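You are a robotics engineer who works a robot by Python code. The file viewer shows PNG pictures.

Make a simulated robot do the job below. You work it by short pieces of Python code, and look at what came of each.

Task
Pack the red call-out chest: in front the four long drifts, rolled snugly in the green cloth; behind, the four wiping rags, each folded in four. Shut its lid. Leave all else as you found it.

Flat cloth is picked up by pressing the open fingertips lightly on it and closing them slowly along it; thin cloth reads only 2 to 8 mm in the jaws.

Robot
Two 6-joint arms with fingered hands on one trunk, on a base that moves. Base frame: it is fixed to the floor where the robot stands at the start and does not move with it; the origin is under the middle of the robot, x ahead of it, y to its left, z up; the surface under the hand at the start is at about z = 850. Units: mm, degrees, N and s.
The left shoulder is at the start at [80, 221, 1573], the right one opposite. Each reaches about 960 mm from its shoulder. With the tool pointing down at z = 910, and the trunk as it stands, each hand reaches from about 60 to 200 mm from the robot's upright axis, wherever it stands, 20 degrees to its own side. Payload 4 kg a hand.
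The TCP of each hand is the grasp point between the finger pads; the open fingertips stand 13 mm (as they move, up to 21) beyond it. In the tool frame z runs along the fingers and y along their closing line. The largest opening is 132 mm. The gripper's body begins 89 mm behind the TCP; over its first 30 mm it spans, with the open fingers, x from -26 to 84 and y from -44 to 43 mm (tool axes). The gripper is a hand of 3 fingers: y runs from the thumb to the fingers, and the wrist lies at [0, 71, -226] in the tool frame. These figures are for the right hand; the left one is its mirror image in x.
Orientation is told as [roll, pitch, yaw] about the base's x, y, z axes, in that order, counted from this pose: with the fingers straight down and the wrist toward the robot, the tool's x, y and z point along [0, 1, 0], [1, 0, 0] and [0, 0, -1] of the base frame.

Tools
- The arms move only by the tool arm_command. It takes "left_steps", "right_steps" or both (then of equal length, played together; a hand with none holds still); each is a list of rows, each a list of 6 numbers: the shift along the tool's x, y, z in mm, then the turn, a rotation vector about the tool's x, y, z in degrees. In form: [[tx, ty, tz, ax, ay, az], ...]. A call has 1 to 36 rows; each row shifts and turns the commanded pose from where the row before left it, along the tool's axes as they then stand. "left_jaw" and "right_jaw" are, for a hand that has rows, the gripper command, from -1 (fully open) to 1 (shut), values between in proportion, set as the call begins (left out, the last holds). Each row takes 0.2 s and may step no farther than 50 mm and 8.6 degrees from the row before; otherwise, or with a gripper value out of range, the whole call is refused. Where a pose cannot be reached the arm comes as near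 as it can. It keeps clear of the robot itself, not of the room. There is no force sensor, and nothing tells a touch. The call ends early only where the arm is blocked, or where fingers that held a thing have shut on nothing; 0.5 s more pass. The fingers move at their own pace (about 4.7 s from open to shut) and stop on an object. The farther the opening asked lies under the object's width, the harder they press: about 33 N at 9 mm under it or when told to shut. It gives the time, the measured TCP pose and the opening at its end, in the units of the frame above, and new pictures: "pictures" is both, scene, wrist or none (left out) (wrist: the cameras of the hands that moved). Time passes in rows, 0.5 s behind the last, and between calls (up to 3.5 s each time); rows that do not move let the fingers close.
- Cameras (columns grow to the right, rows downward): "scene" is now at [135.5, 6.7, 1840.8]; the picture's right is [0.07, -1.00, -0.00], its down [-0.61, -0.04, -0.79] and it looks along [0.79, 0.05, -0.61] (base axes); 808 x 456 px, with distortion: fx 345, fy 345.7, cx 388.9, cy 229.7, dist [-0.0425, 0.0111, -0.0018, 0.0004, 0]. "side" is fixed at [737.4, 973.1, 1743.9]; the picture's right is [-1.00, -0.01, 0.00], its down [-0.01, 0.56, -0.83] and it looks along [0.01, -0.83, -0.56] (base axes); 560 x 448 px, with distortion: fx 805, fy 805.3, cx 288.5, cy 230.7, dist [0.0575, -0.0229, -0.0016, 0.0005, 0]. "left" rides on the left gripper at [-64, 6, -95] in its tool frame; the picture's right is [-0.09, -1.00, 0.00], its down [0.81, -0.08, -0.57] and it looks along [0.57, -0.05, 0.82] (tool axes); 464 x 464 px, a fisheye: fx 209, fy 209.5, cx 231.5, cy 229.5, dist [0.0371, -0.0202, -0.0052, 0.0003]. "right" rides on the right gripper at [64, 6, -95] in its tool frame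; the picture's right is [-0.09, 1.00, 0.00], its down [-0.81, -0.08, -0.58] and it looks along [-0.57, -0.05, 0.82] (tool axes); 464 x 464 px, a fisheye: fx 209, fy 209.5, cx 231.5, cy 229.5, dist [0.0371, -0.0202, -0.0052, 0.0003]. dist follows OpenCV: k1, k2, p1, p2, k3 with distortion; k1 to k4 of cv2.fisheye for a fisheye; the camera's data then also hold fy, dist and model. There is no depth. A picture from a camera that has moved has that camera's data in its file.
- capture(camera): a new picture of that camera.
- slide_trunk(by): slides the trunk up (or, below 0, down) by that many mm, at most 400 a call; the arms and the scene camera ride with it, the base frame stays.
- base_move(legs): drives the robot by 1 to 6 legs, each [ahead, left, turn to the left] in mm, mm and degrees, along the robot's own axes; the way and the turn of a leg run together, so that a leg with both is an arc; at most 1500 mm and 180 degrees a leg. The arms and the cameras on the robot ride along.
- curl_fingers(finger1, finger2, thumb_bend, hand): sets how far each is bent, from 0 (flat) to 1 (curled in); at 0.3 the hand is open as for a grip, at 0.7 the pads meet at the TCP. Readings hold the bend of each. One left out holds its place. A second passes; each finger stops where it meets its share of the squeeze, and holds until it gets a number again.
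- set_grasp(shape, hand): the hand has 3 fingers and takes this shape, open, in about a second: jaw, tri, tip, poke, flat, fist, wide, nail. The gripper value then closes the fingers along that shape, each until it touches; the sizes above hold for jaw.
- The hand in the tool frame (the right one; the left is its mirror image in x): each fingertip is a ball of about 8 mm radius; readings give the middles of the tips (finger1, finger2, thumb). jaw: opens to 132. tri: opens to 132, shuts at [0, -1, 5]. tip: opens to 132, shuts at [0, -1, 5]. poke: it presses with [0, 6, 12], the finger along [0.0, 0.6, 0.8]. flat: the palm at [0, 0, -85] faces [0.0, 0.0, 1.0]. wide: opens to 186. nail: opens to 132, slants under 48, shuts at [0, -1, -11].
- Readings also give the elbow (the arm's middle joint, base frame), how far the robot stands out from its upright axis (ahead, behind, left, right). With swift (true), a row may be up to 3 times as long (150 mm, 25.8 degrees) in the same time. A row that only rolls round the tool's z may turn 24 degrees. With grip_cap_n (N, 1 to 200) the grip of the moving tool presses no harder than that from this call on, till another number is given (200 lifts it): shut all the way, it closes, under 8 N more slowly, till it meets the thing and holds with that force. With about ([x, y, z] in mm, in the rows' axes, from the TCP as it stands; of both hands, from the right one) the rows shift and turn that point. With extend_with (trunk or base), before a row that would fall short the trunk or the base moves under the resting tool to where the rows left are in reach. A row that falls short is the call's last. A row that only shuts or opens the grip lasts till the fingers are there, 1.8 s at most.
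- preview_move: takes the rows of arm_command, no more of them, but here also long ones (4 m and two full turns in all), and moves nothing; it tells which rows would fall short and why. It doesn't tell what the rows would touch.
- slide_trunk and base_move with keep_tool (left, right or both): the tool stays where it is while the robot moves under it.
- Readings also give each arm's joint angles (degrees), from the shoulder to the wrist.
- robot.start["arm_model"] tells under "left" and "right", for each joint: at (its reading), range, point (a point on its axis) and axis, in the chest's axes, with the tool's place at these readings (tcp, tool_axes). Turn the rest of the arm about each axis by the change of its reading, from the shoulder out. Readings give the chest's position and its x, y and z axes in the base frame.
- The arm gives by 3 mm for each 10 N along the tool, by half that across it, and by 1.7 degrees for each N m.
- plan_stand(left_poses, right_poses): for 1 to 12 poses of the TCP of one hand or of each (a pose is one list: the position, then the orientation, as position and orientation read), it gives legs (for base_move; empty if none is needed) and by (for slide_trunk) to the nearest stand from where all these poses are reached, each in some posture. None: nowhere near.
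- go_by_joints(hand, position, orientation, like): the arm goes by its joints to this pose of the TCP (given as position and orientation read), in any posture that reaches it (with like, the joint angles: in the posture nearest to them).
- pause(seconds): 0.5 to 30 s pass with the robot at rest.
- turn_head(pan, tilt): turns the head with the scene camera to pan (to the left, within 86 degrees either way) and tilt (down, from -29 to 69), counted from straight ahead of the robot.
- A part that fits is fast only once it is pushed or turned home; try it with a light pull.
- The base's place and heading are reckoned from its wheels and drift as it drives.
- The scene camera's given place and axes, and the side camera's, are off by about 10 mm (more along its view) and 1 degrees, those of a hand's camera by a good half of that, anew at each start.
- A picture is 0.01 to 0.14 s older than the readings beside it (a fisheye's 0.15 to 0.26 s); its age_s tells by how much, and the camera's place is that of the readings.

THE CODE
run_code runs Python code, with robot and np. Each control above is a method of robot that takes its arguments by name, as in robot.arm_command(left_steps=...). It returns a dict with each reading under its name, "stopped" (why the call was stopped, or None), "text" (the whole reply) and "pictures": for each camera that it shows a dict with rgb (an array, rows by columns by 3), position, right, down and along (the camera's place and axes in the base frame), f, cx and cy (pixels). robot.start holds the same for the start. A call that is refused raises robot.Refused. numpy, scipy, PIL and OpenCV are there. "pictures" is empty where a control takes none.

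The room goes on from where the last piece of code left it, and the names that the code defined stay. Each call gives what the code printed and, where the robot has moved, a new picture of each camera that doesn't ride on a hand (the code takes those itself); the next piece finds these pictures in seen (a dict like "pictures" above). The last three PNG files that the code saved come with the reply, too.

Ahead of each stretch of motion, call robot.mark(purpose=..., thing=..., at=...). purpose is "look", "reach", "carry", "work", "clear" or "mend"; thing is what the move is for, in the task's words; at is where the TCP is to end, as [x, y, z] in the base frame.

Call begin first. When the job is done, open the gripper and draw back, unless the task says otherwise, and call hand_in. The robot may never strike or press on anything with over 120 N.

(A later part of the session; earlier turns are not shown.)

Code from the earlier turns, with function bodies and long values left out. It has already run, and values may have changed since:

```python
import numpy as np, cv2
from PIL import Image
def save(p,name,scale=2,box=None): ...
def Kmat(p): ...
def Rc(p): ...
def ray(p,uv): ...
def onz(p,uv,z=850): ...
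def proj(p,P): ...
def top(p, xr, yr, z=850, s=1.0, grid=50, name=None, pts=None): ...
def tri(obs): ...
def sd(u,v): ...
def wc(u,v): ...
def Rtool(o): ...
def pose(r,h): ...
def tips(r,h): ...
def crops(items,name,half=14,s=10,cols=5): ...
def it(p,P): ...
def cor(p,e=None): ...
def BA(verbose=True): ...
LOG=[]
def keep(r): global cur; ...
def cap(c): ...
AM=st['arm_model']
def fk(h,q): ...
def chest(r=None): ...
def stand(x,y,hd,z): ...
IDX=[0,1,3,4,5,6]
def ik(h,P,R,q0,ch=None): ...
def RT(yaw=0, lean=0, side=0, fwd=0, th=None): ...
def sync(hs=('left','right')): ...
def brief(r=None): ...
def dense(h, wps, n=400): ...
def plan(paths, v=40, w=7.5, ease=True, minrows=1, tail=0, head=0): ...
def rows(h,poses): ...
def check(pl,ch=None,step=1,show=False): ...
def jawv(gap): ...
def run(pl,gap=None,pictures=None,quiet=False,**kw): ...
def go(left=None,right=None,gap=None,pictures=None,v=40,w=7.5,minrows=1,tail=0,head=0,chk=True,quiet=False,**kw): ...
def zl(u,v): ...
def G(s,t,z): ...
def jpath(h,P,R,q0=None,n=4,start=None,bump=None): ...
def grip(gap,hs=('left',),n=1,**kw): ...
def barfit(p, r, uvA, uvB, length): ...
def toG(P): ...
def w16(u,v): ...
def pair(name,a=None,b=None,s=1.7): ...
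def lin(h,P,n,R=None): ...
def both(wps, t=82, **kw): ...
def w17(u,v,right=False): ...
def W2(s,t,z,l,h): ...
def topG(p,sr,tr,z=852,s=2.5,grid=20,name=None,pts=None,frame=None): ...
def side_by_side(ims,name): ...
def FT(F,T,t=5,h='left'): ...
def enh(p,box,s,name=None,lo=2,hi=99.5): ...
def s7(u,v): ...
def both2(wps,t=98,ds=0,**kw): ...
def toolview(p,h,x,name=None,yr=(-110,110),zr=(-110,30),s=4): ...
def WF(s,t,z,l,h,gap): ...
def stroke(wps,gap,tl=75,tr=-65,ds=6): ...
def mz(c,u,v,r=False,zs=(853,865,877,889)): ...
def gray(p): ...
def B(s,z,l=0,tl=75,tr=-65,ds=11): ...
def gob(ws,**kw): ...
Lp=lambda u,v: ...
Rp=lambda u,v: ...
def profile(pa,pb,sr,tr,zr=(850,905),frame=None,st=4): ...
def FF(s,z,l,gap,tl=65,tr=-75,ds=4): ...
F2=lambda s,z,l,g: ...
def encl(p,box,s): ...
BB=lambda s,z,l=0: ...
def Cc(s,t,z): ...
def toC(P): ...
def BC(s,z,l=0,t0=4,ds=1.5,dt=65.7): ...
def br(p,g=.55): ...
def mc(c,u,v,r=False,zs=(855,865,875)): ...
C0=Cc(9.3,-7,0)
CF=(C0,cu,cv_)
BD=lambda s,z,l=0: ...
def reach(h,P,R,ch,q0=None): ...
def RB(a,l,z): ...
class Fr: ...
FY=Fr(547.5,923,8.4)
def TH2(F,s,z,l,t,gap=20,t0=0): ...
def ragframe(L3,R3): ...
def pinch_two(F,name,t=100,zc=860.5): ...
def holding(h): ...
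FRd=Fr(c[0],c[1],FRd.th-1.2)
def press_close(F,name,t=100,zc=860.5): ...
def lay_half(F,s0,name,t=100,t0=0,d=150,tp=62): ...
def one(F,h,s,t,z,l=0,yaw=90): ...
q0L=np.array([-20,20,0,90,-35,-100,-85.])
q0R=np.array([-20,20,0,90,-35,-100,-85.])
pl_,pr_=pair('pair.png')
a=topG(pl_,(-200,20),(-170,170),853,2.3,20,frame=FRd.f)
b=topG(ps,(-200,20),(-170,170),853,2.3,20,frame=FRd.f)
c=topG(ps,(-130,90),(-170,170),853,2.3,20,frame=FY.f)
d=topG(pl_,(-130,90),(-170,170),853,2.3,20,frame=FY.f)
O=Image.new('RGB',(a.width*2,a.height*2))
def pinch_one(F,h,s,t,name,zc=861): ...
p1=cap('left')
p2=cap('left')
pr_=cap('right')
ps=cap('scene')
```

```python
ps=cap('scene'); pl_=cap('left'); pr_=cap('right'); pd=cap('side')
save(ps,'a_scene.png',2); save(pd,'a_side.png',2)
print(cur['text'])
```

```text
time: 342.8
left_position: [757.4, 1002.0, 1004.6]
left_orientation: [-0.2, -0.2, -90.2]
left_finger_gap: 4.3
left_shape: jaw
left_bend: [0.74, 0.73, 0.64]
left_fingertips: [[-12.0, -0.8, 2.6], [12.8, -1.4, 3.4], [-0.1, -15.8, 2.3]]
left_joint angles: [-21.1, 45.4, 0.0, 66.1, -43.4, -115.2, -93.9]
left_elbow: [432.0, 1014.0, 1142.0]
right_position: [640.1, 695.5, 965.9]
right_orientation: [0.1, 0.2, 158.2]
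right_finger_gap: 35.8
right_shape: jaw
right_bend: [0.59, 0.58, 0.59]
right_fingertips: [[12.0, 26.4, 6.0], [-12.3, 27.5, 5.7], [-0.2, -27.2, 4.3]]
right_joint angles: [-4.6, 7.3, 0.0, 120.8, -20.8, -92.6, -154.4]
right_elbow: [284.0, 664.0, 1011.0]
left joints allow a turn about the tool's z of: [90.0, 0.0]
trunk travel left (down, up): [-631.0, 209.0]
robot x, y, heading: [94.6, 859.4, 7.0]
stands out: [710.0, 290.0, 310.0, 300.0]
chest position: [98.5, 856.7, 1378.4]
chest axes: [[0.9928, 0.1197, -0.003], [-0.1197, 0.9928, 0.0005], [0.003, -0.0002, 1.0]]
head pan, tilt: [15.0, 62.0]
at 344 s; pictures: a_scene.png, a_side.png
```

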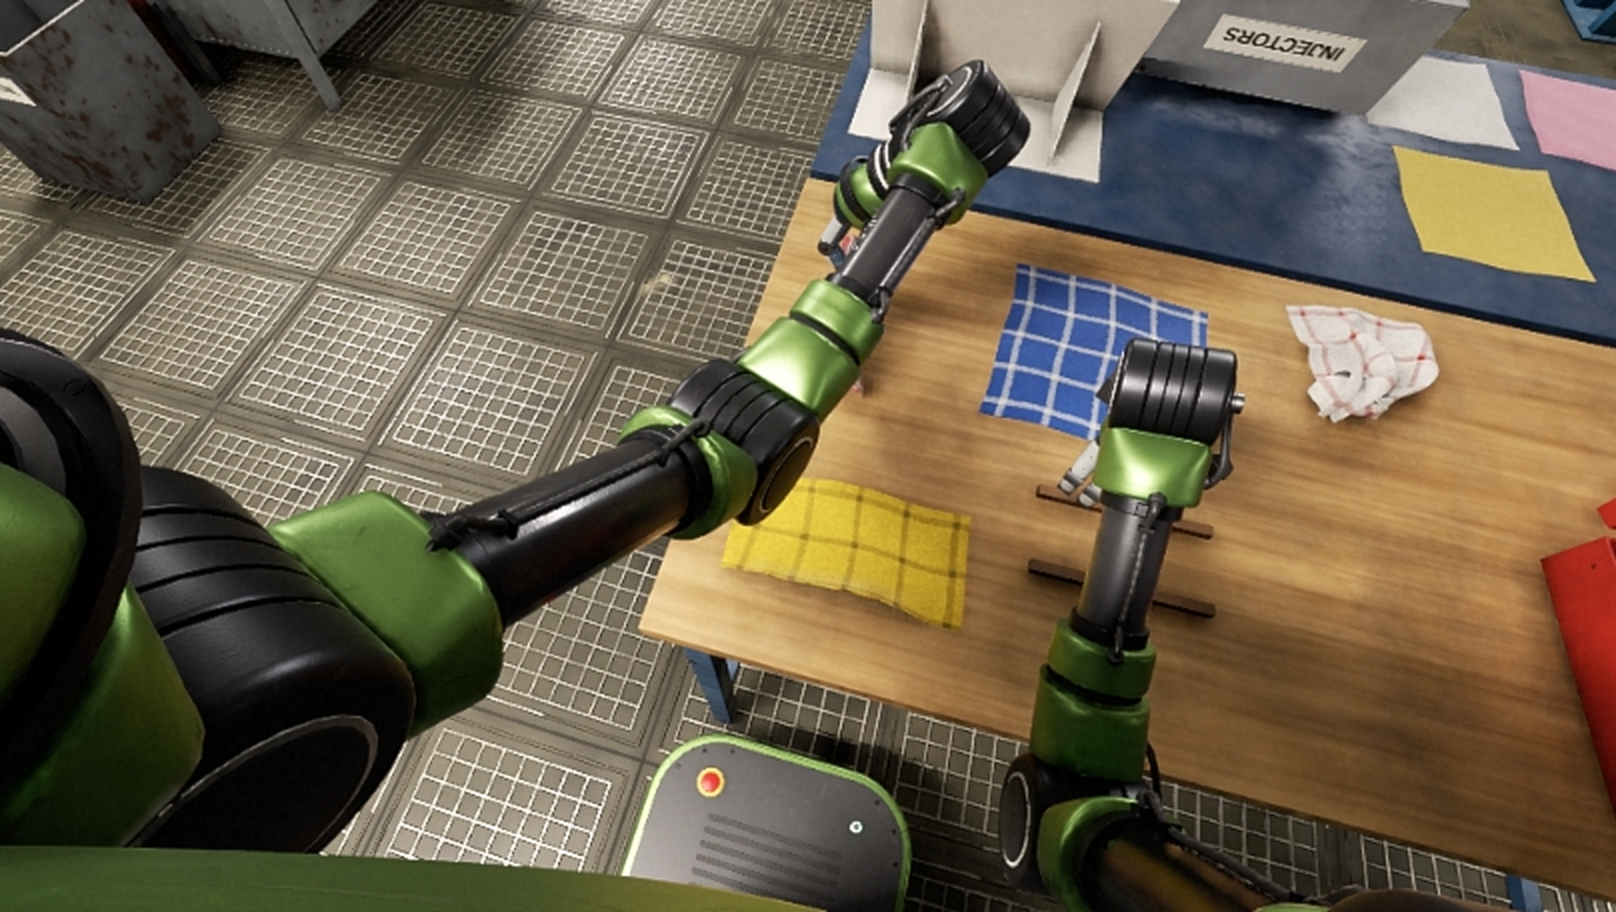

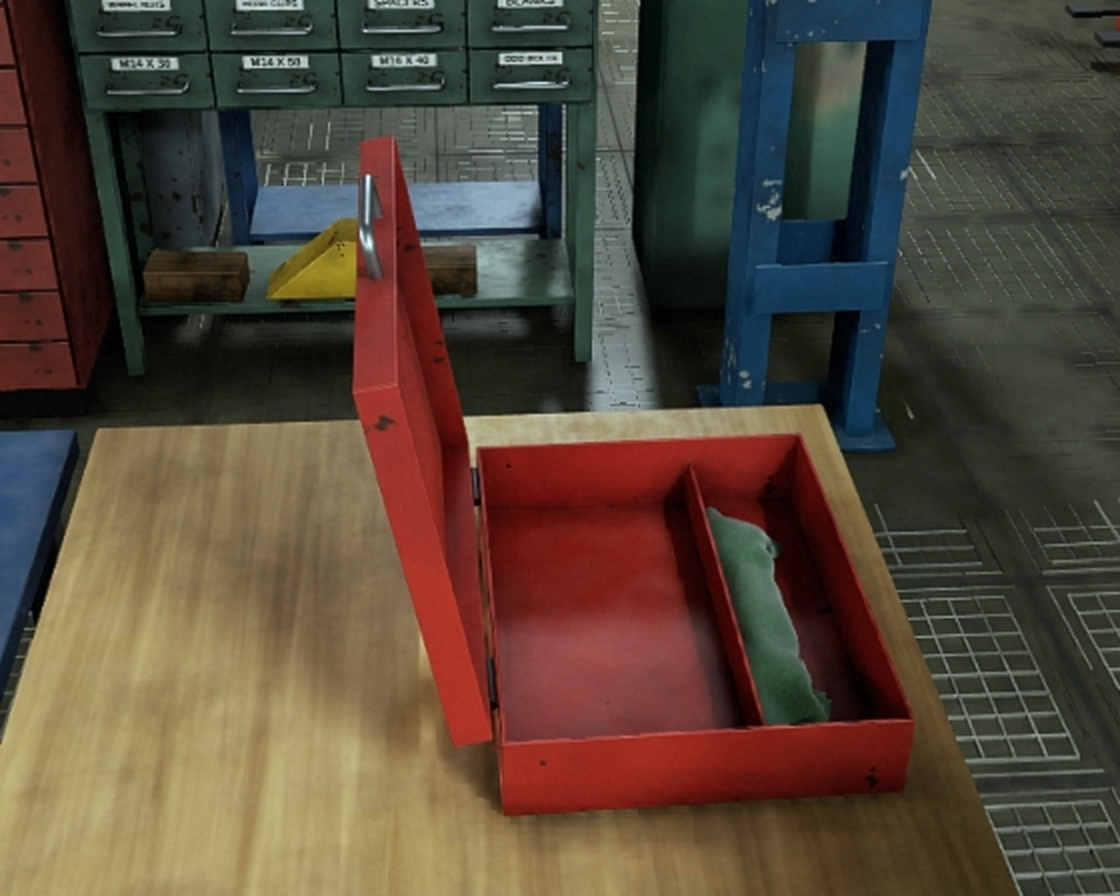

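```python
pair('a_pair.png',pl_,pr_)
print(FY.f, FY.th, FRd.f, FRd.th)
print(AM['left']['range'], AM['right']['range'], IDX)
print(q0L,q0R)
```

```text
(array([547.5, 923. ,   0. ]), array([0.98927233, 0.14608303, 0.        ]), array([-0.14608303,  0.98927233,  0.        ])) 8.4 (array([858.88641525, 990.66517094,   0.        ]), array([0.99167285, 0.12878262, 0.        ]), array([-0.12878262,  0.99167285,  0.        ])) 7.399250293208655
[[-107.0, 107.0], [-66.0, 124.0], [0.0, 0.0], [2.0, 147.0], [-164.0, 164.0], [-115.0, 115.0], [-172.0, 172.0]] [[-107.0, 107.0], [-66.0, 124.0], [0.0, 0.0], [2.0, 147.0], [-164.0, 164.0], [-115.0, 115.0], [-172.0, 172.0]] [0, 1, 3, 4, 5, 6]
[ -20.   20.    0.   90.  -35. -100.  -85.] [ -20.   20.    0.   90.  -35. -100.  -85.]
at 344 s; pictures: a_pair.png
```

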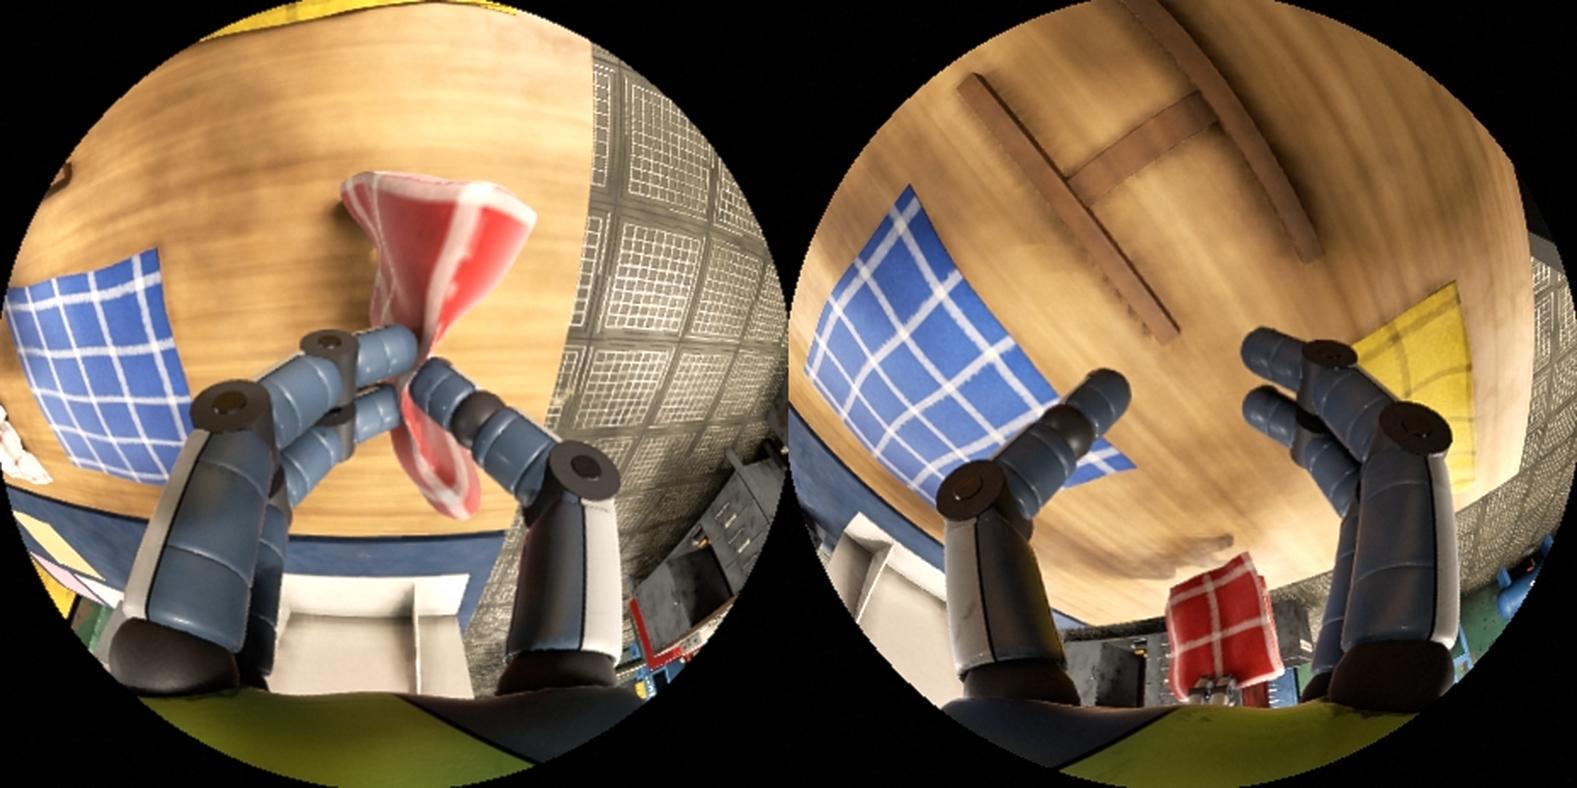

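```python
x0,y0,hd0=cur['robot x, y, heading']
for z in (1420,1460,1490,1520,1560):
    ch=stand(x0,y0,hd0,z); o=[]
    for (s,t,zz,yw) in [(-32,-2,861,90),(-32,-2,900,90),(-32,-2,950,90),(-32,-2,1000,90),(-32,-2,1000,120),(0,-100,1070,120),(60,-200,1090,90)]:
        q,e,el,wr=ik('right',*one(FY,'right',s,t,zz,0,yw),q0R,ch); o.append((round(e,1),int(q[5])))
    print(z,o)
print('chest')
for xo in (130,170,205):
  for z in (1450,1490,1520,1560):
    # station square to the chest, middle of the chest ahead
    O=Cc(-(523-xo),0,0); ch=stand(O[0],O[1],7.1,z); o=[]
    for (s,t,zz,l) in [(207,170,1080,0),(207,165,1000,0),(207,100,930,0),(207,30,872,0),(207,30,872,15),(207,30,872,-15),(207,60,1000,0)]:
        q,e,el,wr=ik('left',*one(CF,'left',s,t,zz,l,90),q0L,ch); o.append((round(e,1),int(q[5])))
    print(xo,z,O.round()[:2],o)
```

```text
1420 [(np.float64(21.9), -116), (np.float64(37.9), -116), (np.float64(57.0), -116), (np.float64(74.9), -116), (np.float64(21.0), -116), (np.float64(22.4), -116), (np.float64(47.1), -116)]
1460 [(np.float64(4.0), -116), (np.float64(21.5), -116), (np.float64(41.8), -116), (np.float64(60.6), -116), (np.float64(6.6), -116), (np.float64(7.9), -116), (np.float64(34.4), -116)]
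1490 [(np.float64(0.0), -113), (np.float64(8.2), -116), (np.float64(29.8), -116), (np.float64(49.5), -116), (np.float64(0.0), -115), (np.float64(0.0), -115), (np.float64(24.3), -116)]
1520 [(np.float64(0.0), -108), (np.float64(0.0), -114), (np.float64(17.2), -116), (np.float64(37.9), -116), (np.float64(0.0), -111), (np.float64(0.0), -111), (np.float64(13.8), -116)]
1560 [(np.float64(0.0), -102), (np.float64(0.0), -108), (np.float64(0.0), -116), (np.float64(21.5), -116), (np.float64(0.0), -106), (np.float64(0.0), -107), (np.float64(0.0), -116)]
chest
Traceback (most recent call last):
  File "code125", line 13, in <module>
    q,e,el,wr=ik('left',*one(CF,'left',s,t,zz,l,90),q0L,ch); o.append((round(e,1),int(q[5])))
                         ~~~^^^^^^^^^^^^^^^^^^^^^^^
  File "code117", line 2, in one
    def one(F,h,s,t,z,l=0,yaw=90): return (F(s,t,z),RT(-yaw if h=='left' else yaw,l,th=F.th))
                                           ~^^^^^^^
TypeError: 'tuple' object is not callable
at 344 s; pictures: none, as the robot has not moved
```

```python
FC=Fr(C0[0],C0[1],7.1); print(C0, FC(100,50,900), Cc(100,50,900))
for xo in (130,170,205):
  for z in (1450,1490,1520,1560):
    O=Cc(-(523-xo),0,0); ch=stand(O[0],O[1],7.1,z); o=[]
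    for (s,t,zz,l) in [(207,170,1080,0),(207,165,1000,0),(207,100,930,0),(207,30,872,0),(207,30,872,15),(207,30,872,-15),(207,60,1000,0)]:
        q,e,el,wr=ik('left',*one(FC,'left',s,t,zz,l,90),q0L,ch); o.append((float(round(e,1)),int(q[5])))
    print(xo,z,O.round()[:2],o)
```

```text
[ 522.72518673 -125.15553378    0.        ] [615.77830668 -63.17878922 900.        ] [615.77830668 -63.17878922 900.        ]
130 1450 [ 133. -174.] [(23.9, -116), (0.0, -115), (0.0, -110), (0.0, -103), (0.0, -102), (0.0, -99), (11.5, -116)]
130 1490 [ 133. -174.] [(10.1, -116), (0.0, -111), (0.0, -105), (0.0, -95), (10.5, -93), (0.0, -92), (0.0, -114)]
130 1520 [ 133. -174.] [(0.0, -116), (0.0, -107), (0.0, -100), (0.0, -86), (21.2, -88), (0.0, -86), (0.0, -111)]
130 1560 [ 133. -174.] [(0.0, -111), (0.0, -102), (0.0, -94), (14.1, -76), (36.8, -82), (0.0, -74), (0.0, -105)]
170 1450 [ 172. -169.] [(33.8, -116), (6.9, -116), (0.0, -113), (0.0, -108), (0.0, -111), (0.0, -103), (24.9, -116)]
170 1490 [ 172. -169.] [(20.3, -116), (0.0, -114), (0.0, -108), (0.0, -102), (0.0, -103), (0.0, -97), (8.9, -116)]
170 1520 [ 172. -169.] [(9.6, -116), (0.0, -110), (0.0, -104), (0.0, -96), (4.8, -93), (0.0, -92), (0.0, -115)]
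170 1560 [ 172. -169.] [(0.0, -114), (0.0, -105), (0.0, -99), (0.0, -86), (20.5, -87), (0.0, -84), (0.0, -110)]
205 1450 [ 207. -164.] [(41.1, -116), (14.6, -116), (0.7, -116), (0.0, -111), (0.0, -115), (0.0, -106), (34.5, -116)]
205 1490 [ 207. -164.] [(27.7, -116), (0.0, -116), (0.0, -111), (0.0, -106), (0.0, -109), (0.0, -100), (19.2, -116)]
205 1520 [ 207. -164.] [(17.1, -116), (0.0, -112), (0.0, -107), (0.0, -101), (0.0, -103), (0.0, -95), (6.9, -116)]
205 1560 [ 207. -164.] [(2.3, -116), (0.0, -108), (0.0, -102), (0.0, -93), (7.0, -91), (0.0, -88), (0.0, -113)]
at 344 s; pictures: none, as the robot has not moved
```

```python
topG(ps,(-160,100),(-200,200),z=854,s=2.5,grid=20,name='a_y.png',frame=FY.f,pts=[(-32,-2)])
ch=stand(x0,y0,hd0,1540)
for h,P,R in [('left',RB(510,290,1100),RT(-100,0,th=7)),('left',RB(510,290,1100),RT(-90,0,th=7)),('right',RB(510,-290,1100),RT(90,0,th=7))]:
    q,e,el,wr=ik(h,P,R,q0L,ch); print(h,q.round(),round(e,1),el.round(),wr.round())
for (s,t,zz,yw) in [(-32,-2,861,90),(-32,-2,900,90),(-32,-2,930,90),(-30,-8,960,96),(-22,-25,1000,108),(0,-100,1060,112),(50,-230,1100,105)]:
    q,e,el,wr=ik('right',*one(FY,'right',s,t,zz,0,yw),q0R,ch); print(s,t,zz,yw,q.round(),round(e,1),el.round(),wr.round())
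```

```text
left [  -0.   10.    0.  111.  -42. -108. -118.] 0.0 [ 253. 1101. 1178.] [ 562. 1139. 1326.]
left [  -0.   12.    0.  109.  -44. -113. -111.] 0.0 [ 264. 1102. 1182.] [ 574. 1139. 1326.]
right [  -0.   12.    0.  109.  -44. -113. -111.] 0.0 [ 317.  665. 1182.] [ 628.  704. 1326.]
-32 -2 861 90 [ -41.   13.    0.   67.  -31. -106.  -52.] 0.0 [ 285.  741. 1184.] [ 506.  986. 1087.]
-32 -2 900 90 [ -41.   12.    0.   75.  -32. -112.  -56.] 0.0 [ 279.  734. 1181.] [ 506.  986. 1126.]
-32 -2 930 90 [ -41.   11.    0.   81.  -33. -116.  -59.] 0.0 [ 276.  731. 1180.] [ 506.  986. 1156.]
-30 -8 960 96 [ -41.    9.    0.   88.  -37. -116.  -68.] 1.7 [ 270.  723. 1177.] [ 501.  978. 1185.]
-22 -25 1000 108 [ -39.    7.    0.   97.  -41. -114.  -85.] 0.0 [ 263.  712. 1174.] [ 498.  958. 1226.]
0 -100 1060 112 [ -29.    6.    0.  110.  -44. -113. -103.] 0.0 [ 264.  694. 1171.] [ 526.  885. 1286.]
50 -230 1100 105 [  -9.   10.    0.  111.  -43. -110. -116.] 0.0 [ 304.  680. 1179.] [ 603.  768. 1326.]
at 344 s; pictures: a_y.png
```

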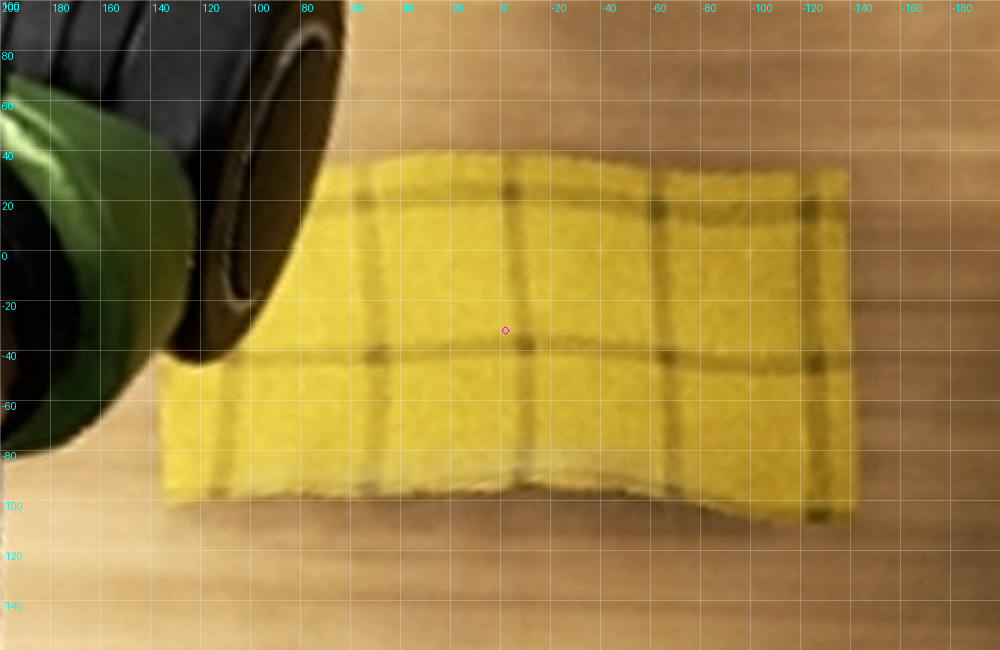

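```python
robot.mark(purpose='reach',thing='yellow wiping rag',at=FY(-33,-2,905).round().tolist())
keep(robot.slide_trunk(by=165)); sync(); brief()
Lc=(RB(505,290,1110),RT(-98,0,th=7))
go(left=[(RB(590,215,1135),RT(-98,0,th=7)),Lc],
   right=[(FY(10,-90,1020),RT(122,0,th=FY.th)),one(FY,'right',-33,-2,915,0,90)],gap={'right':37},v=40,tail=1)
pr_=cap('right'); ps=cap('scene')
save(ps,'a_scene.png',1.6); 
side_by_side if False else None
topG(pr_,(-160,100),(-200,200),z=854,s=2.5,grid=20,name='a_y.png',frame=FY.f,pts=[(-33,-2)])
save(pr_,'a_r.png',2)
```

```text
t 346.9 stopped: None base [94.6, 859.4, 7.0] chest z 1542.6
  left [756.5, 1001.6, 1168.7] [-0.2, -0.1, -90.2] gap 4.3 meas-cmd [0. 0. 0.] q [-21.0, 45.0, 66.0, -43.0, -115.0, -94.0] tips [[-12.0, -0.8, 2.6], [12.8, -1.4, 3.4], [-0.1, -15.8, 2.3]]
  right [639.7, 695.5, 1130.5] [0.1, 0.1, 158.2] gap 35.8 meas-cmd [0. 0. 0.] q [-5.0, 7.0, 121.0, -21.0, -93.0, -154.0] tips [[12.0, 26.4, 6.0], [-12.3, 27.5, 5.7], [-0.2, -27.2, 4.3]]
 check left 12 rows err 0.0 jump 7 min [ -20.   11.   69.  -45. -115. -118.] max [   0.   44.  112.  -42. -110.  -96.]
 check right 12 rows err 0.0 jump 10 min [ -41.    4.   77.  -41. -113. -150.] max [ -7.  12. 119. -24. -93. -57.]
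t 351.2 stopped: None base [94.7, 859.4, 7.0] chest z 1542.4
  left [561.8, 1209.5, 1110.7] [-0.2, 0.1, -91.2] gap 4.3 meas-cmd [1.3 0.7 0.7] q [0.0, 11.0, 112.0, -43.0, -110.0, -118.0] tips [[-12.0, -0.8, 2.6], [12.8, -1.4, 3.4], [-0.1, -15.8, 2.3]]
  right [515.1, 916.7, 915.9] [0.1, 0.0, 98.4] gap 35.8 meas-cmd [-0.   0.5  0.9] q [-41.0, 12.0, 78.0, -33.0, -114.0, -57.0] tips [[12.0, 26.4, 6.0], [-12.3, 27.5, 5.7], [-0.2, -27.2, 4.3]]
at 352 s; pictures: scene, side, a_scene.png, a_y.png, a_r.png
```

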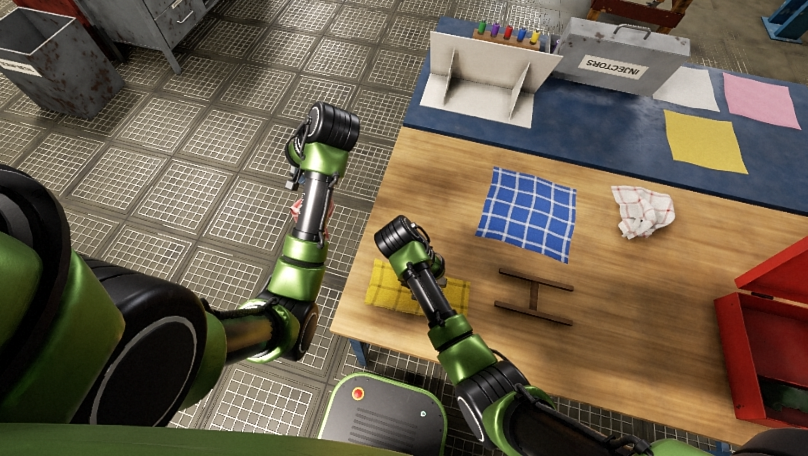

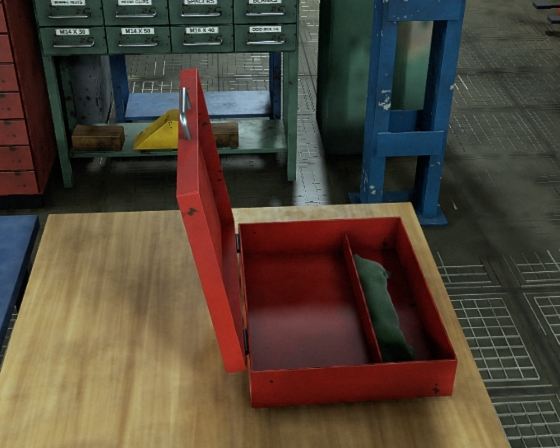

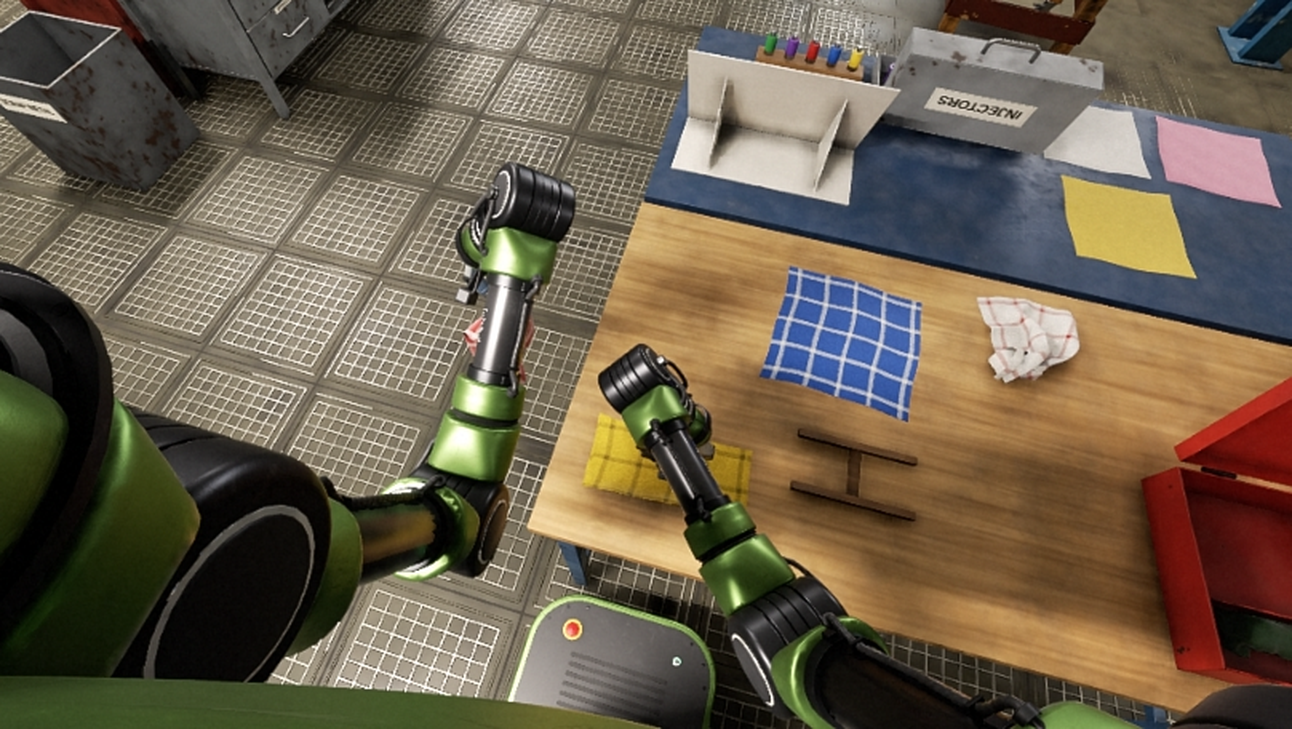

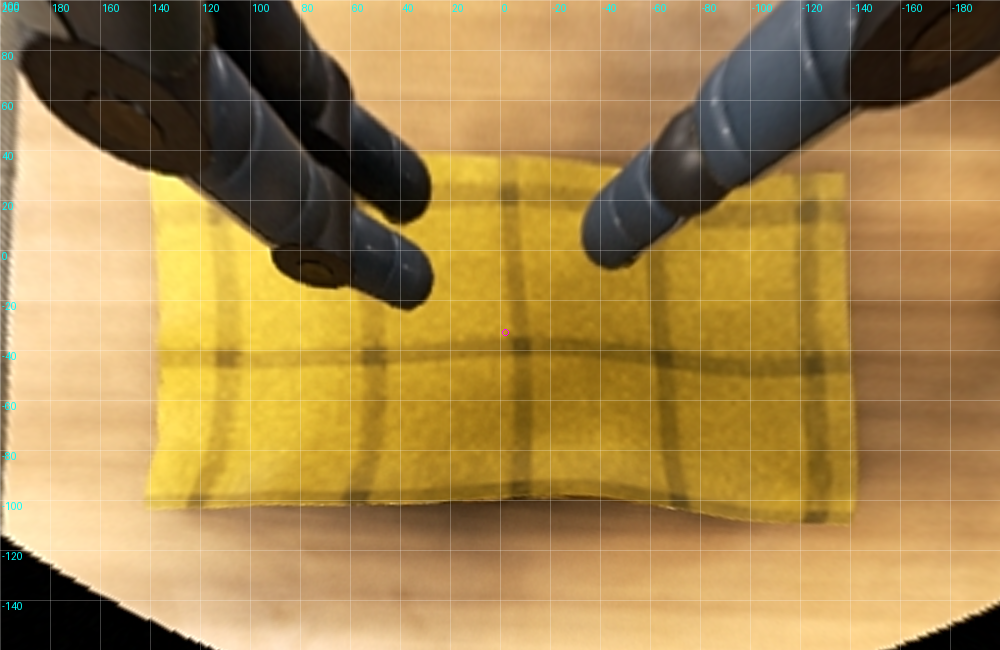

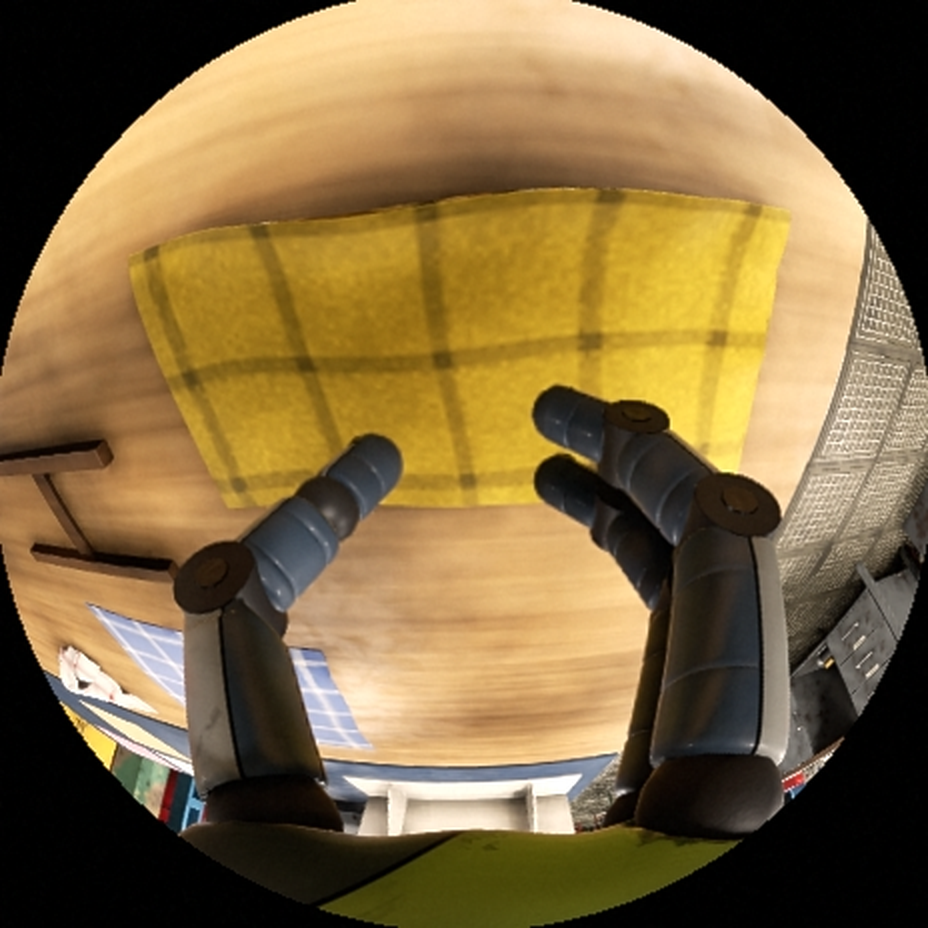

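```python
pinch_one(FY,'right',-34,-1,'yellow wiping rag')
brief()
pr_=cap('right'); save(pr_,'a_r.png',2)
```

```text
check right 2 rows err 0.0 jump 5 min [ -41.   13.   68.  -32. -110.  -55.] max [ -41.   13.   73.  -31. -107.  -53.]
 check right 4 rows err 0.0 jump 2 min [ -41.   14.   65.  -31. -107.  -53.] max [ -41.   14.   68.  -31. -105.  -52.]
preload 4.5 [-3.420e+01 -1.000e-01  8.655e+02]
t 358.5 stopped: None base [94.7, 859.4, 7.0] chest z 1542.4
  left [561.5, 1209.4, 1110.8] [-0.2, 0.1, -91.2] gap 4.3 meas-cmd [1.  0.6 0.8] q [0.0, 11.0, 112.0, -43.0, -110.0, -118.0] tips [[-12.0, -0.8, 2.6], [12.8, -1.4, 3.4], [-0.1, -15.8, 2.3]]
  right [514.0, 917.9, 863.8] [-0.1, 0.1, 98.4] gap 6.4 meas-cmd [-0.   0.9  2.8] q [-42.0, 13.0, 67.0, -31.0, -106.0, -52.0] tips [[11.9, -0.4, 2.2], [-12.0, -1.6, 4.4], [-0.4, -16.9, 1.9]]
hold 15.899999999999999
t 358.5 stopped: None base [94.7, 859.4, 7.0] chest z 1542.4
  left [561.5, 1209.4, 1110.8] [-0.2, 0.1, -91.2] gap 4.3 meas-cmd [1.  0.6 0.8] q [0.0, 11.0, 112.0, -43.0, -110.0, -118.0] tips [[-12.0, -0.8, 2.6], [12.8, -1.4, 3.4], [-0.1, -15.8, 2.3]]
  right [514.0, 917.9, 863.8] [-0.1, 0.1, 98.4] gap 6.4 meas-cmd [-0.   0.9  2.8] q [-42.0, 13.0, 67.0, -31.0, -106.0, -52.0] tips [[11.9, -0.4, 2.2], [-12.0, -1.6, 4.4], [-0.4, -16.9, 1.9]]
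at 359 s; pictures: scene, side, a_r.png
```

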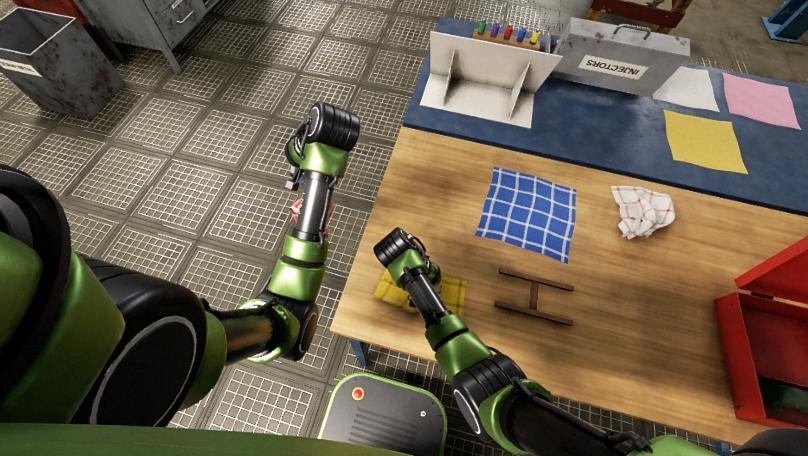

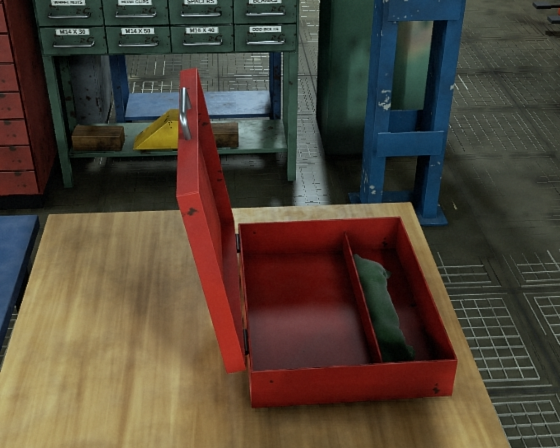

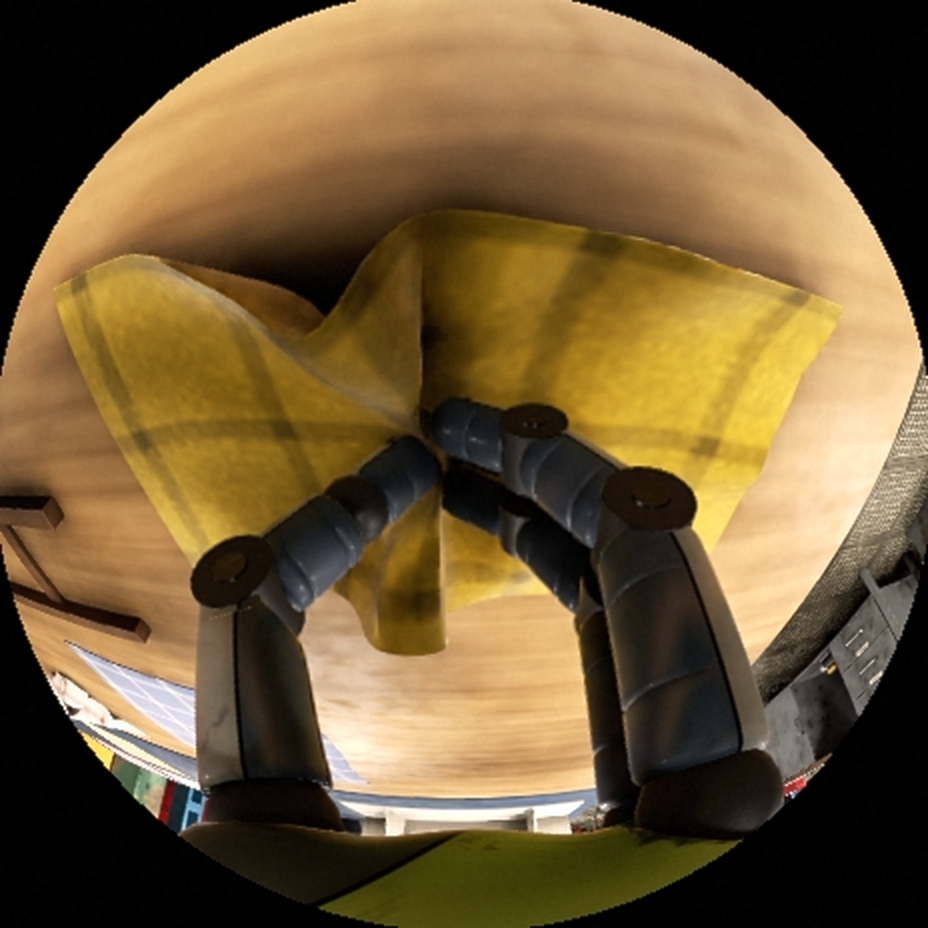

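```python
robot.mark(purpose='work',thing='yellow wiping rag',at=FY(-22,-22,1010).round().tolist())
go(right=[one(FY,'right',-34,-1,890,0,90),one(FY,'right',-33,-2,928,0,91),one(FY,'right',-29,-6,962,0,99),one(FY,'right',-20,-20,1010,0,110)],v=18,w=6,tail=1)
print(holding('right'))
a,b=pair('a_pair.png')
```

```text
check right 11 rows err 0.0 jump 5 min [ -41.    9.   67.  -42. -115.  -87.] max [ -40.   14.   97.  -31. -106.  -52.]
t 361.1 stopped: None base [94.7, 859.4, 7.0] chest z 1542.4
  left [561.7, 1209.4, 1110.8] [-0.2, 0.1, -91.2] gap 4.3 meas-cmd [1.2 0.6 0.8] q [0.0, 11.0, 112.0, -43.0, -110.0, -118.0] tips [[-12.0, -0.8, 2.6], [12.8, -1.4, 3.4], [-0.1, -15.8, 2.3]]
  right [530.5, 900.5, 1010.8] [0.3, -0.2, 118.5] gap 5.2 meas-cmd [-0.1  0.2  0.8] q [-40.0, 8.0, 98.0, -42.0, -114.0, -87.0] tips [[11.9, -2.4, 2.6], [-12.0, -1.6, 4.4], [-0.2, -14.6, 2.3]]
12.6
at 362 s; pictures: scene, side, a_pair.png
```

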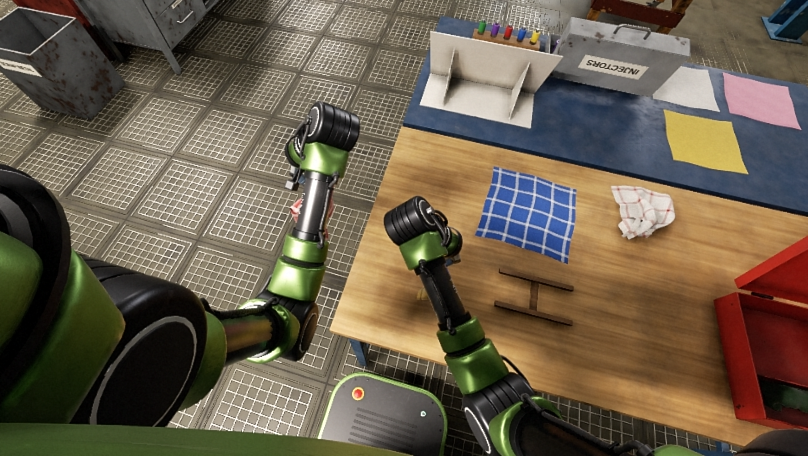

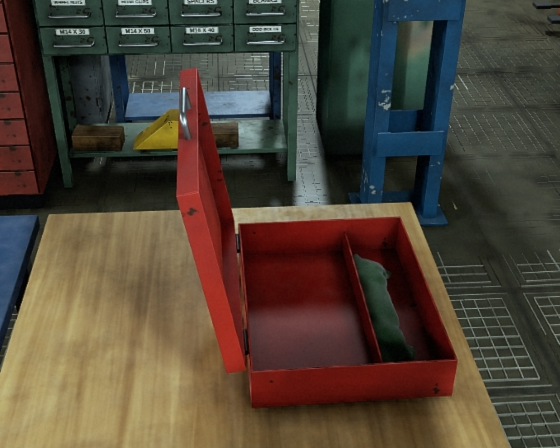

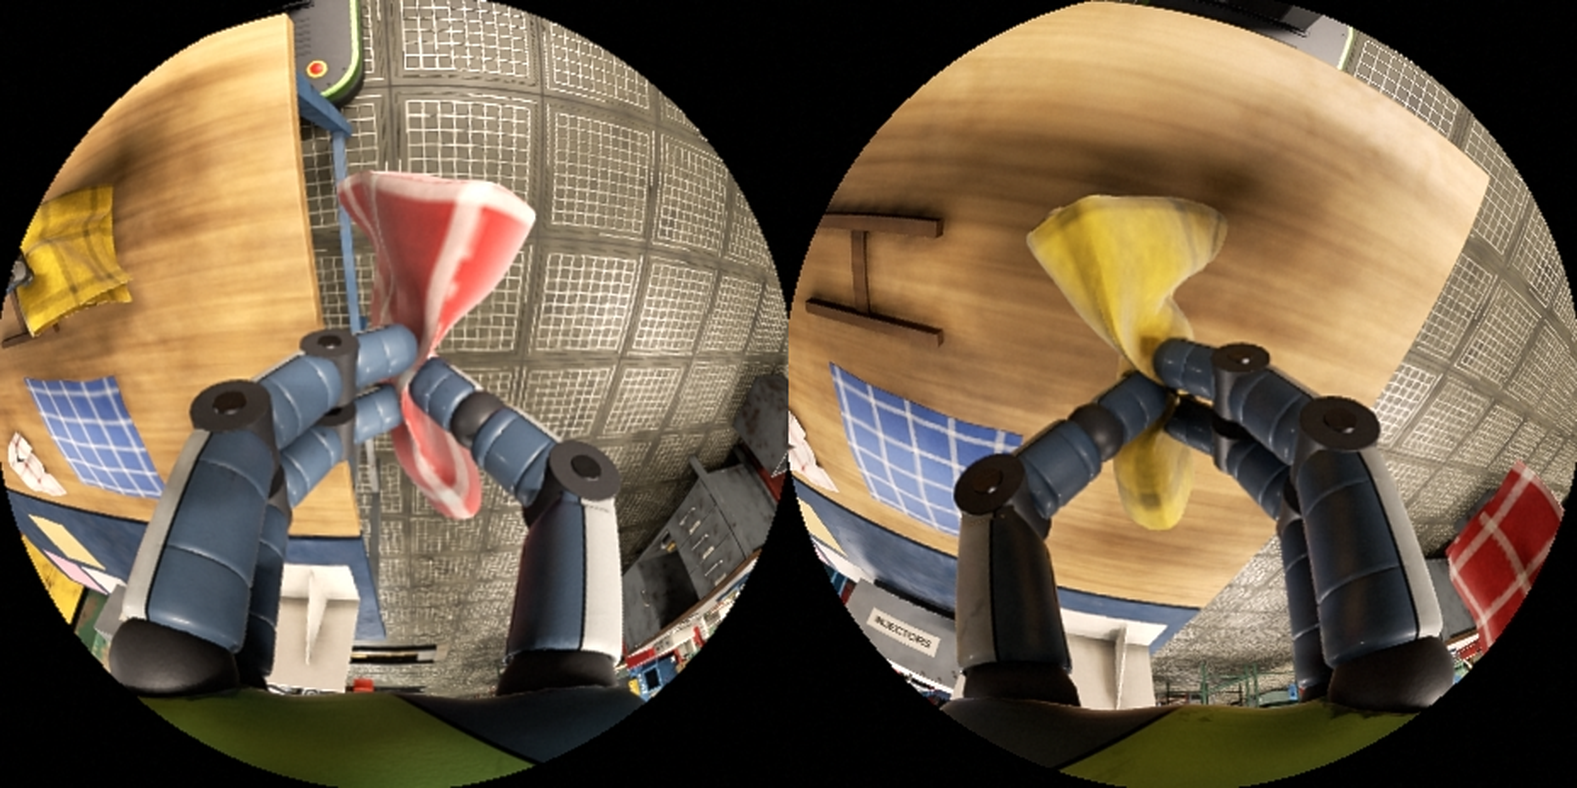

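```python
save(a,'a_l.png',8,box=(0,95,110,215))
save(b,'a_r.png',5,box=(120,95,290,330))
```

```text
at 362 s; pictures: a_l.png, a_r.png
```

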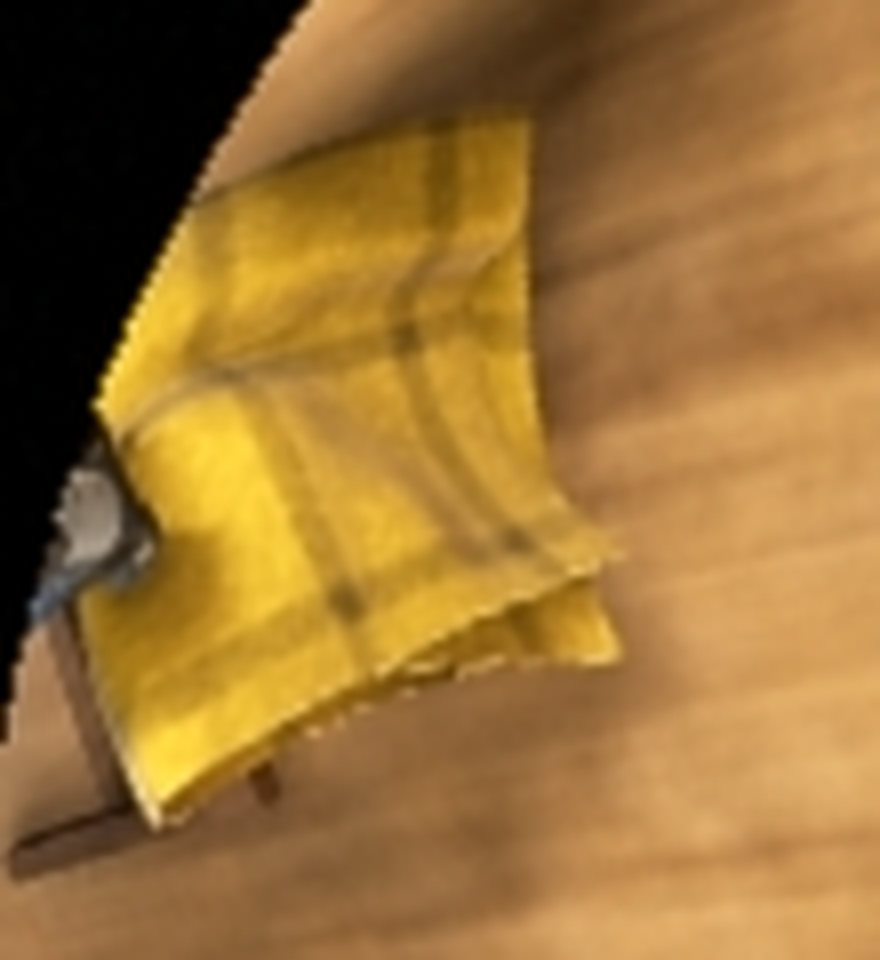

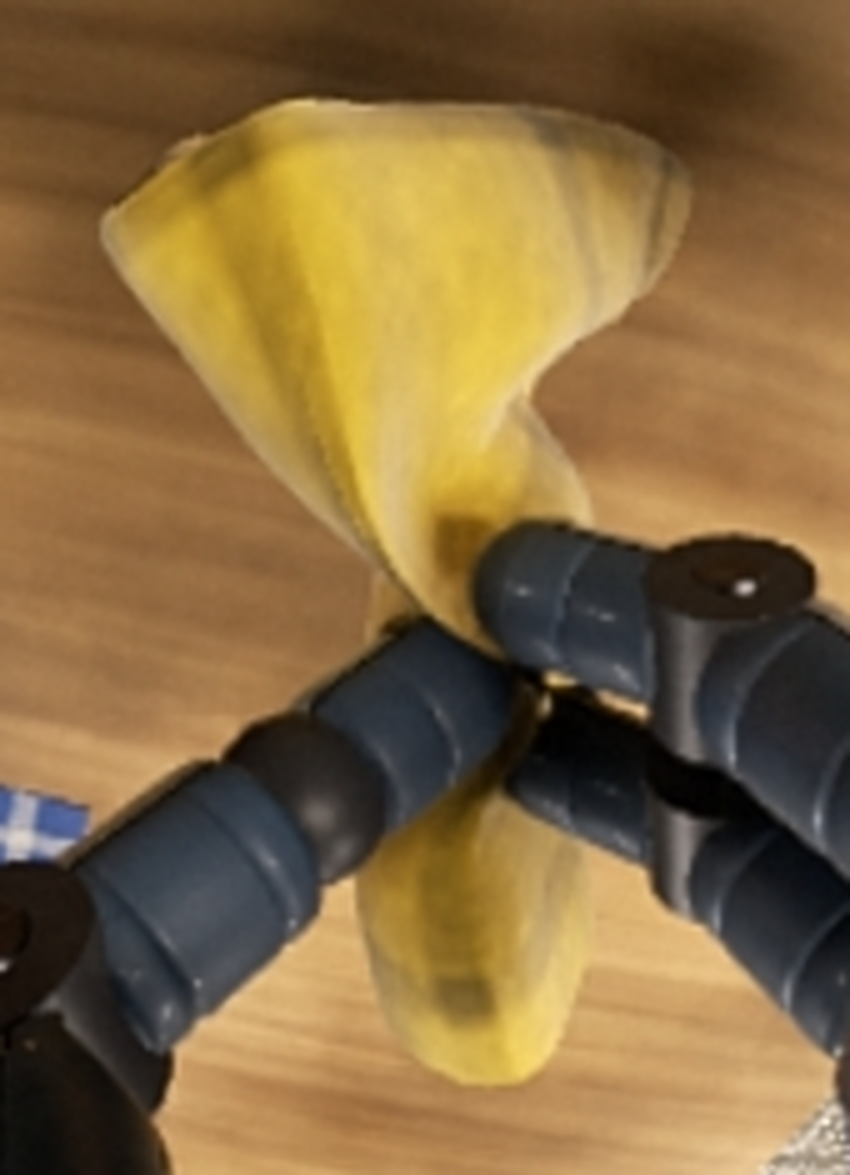

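```python
c=cor(ps)
for n,uv in [('front-left',(1176,668)),('back-left',(1142,479))]:
    print(n,toC(onz(c,np.array(uv)/1.6,925)[0]).round(1))
print(cur['robot x, y, heading'])
```

```text
front-left [ -3.6 276.  925. ]
back-left [280.4 276.  925. ]
[94.7, 859.4, 7.0]
at 362 s; pictures: none, as the robot has not moved
```

```python
topG(ps,(-100,400),(-50,900),z=925,s=1.3,grid=50,name='a_t.png',frame=CF)
top(cor(ps),(380,1250),(-100,1150),852,1.0,100,'a_t2.png')
for uv in [(797,433),(917,464),(791,487),(915,519)]: print(onz(c,np.array(uv)/1.6,856)[0].round())
print([ (r['time'],r['robot x, y, heading']) for i,r in enumerate(LOG) if i==0 or np.abs(np.array(r['robot x, y, heading'])-LOG[i-1]['robot x, y, heading']).max()>5])
```

```text
[662. 725. 856.]
[686. 512. 856.]
[561. 710. 856.]
[587. 501. 856.]
[(1.3, [-1.5, 0.4, -0.0]), (3.5, [34.4, 278.6, 5.1]), (235.1, [75.8, -140.8, 5.5]), (282.5, [94.7, 859.8, 7.0])]
at 362 s; pictures: a_t.png, a_t2.png
```

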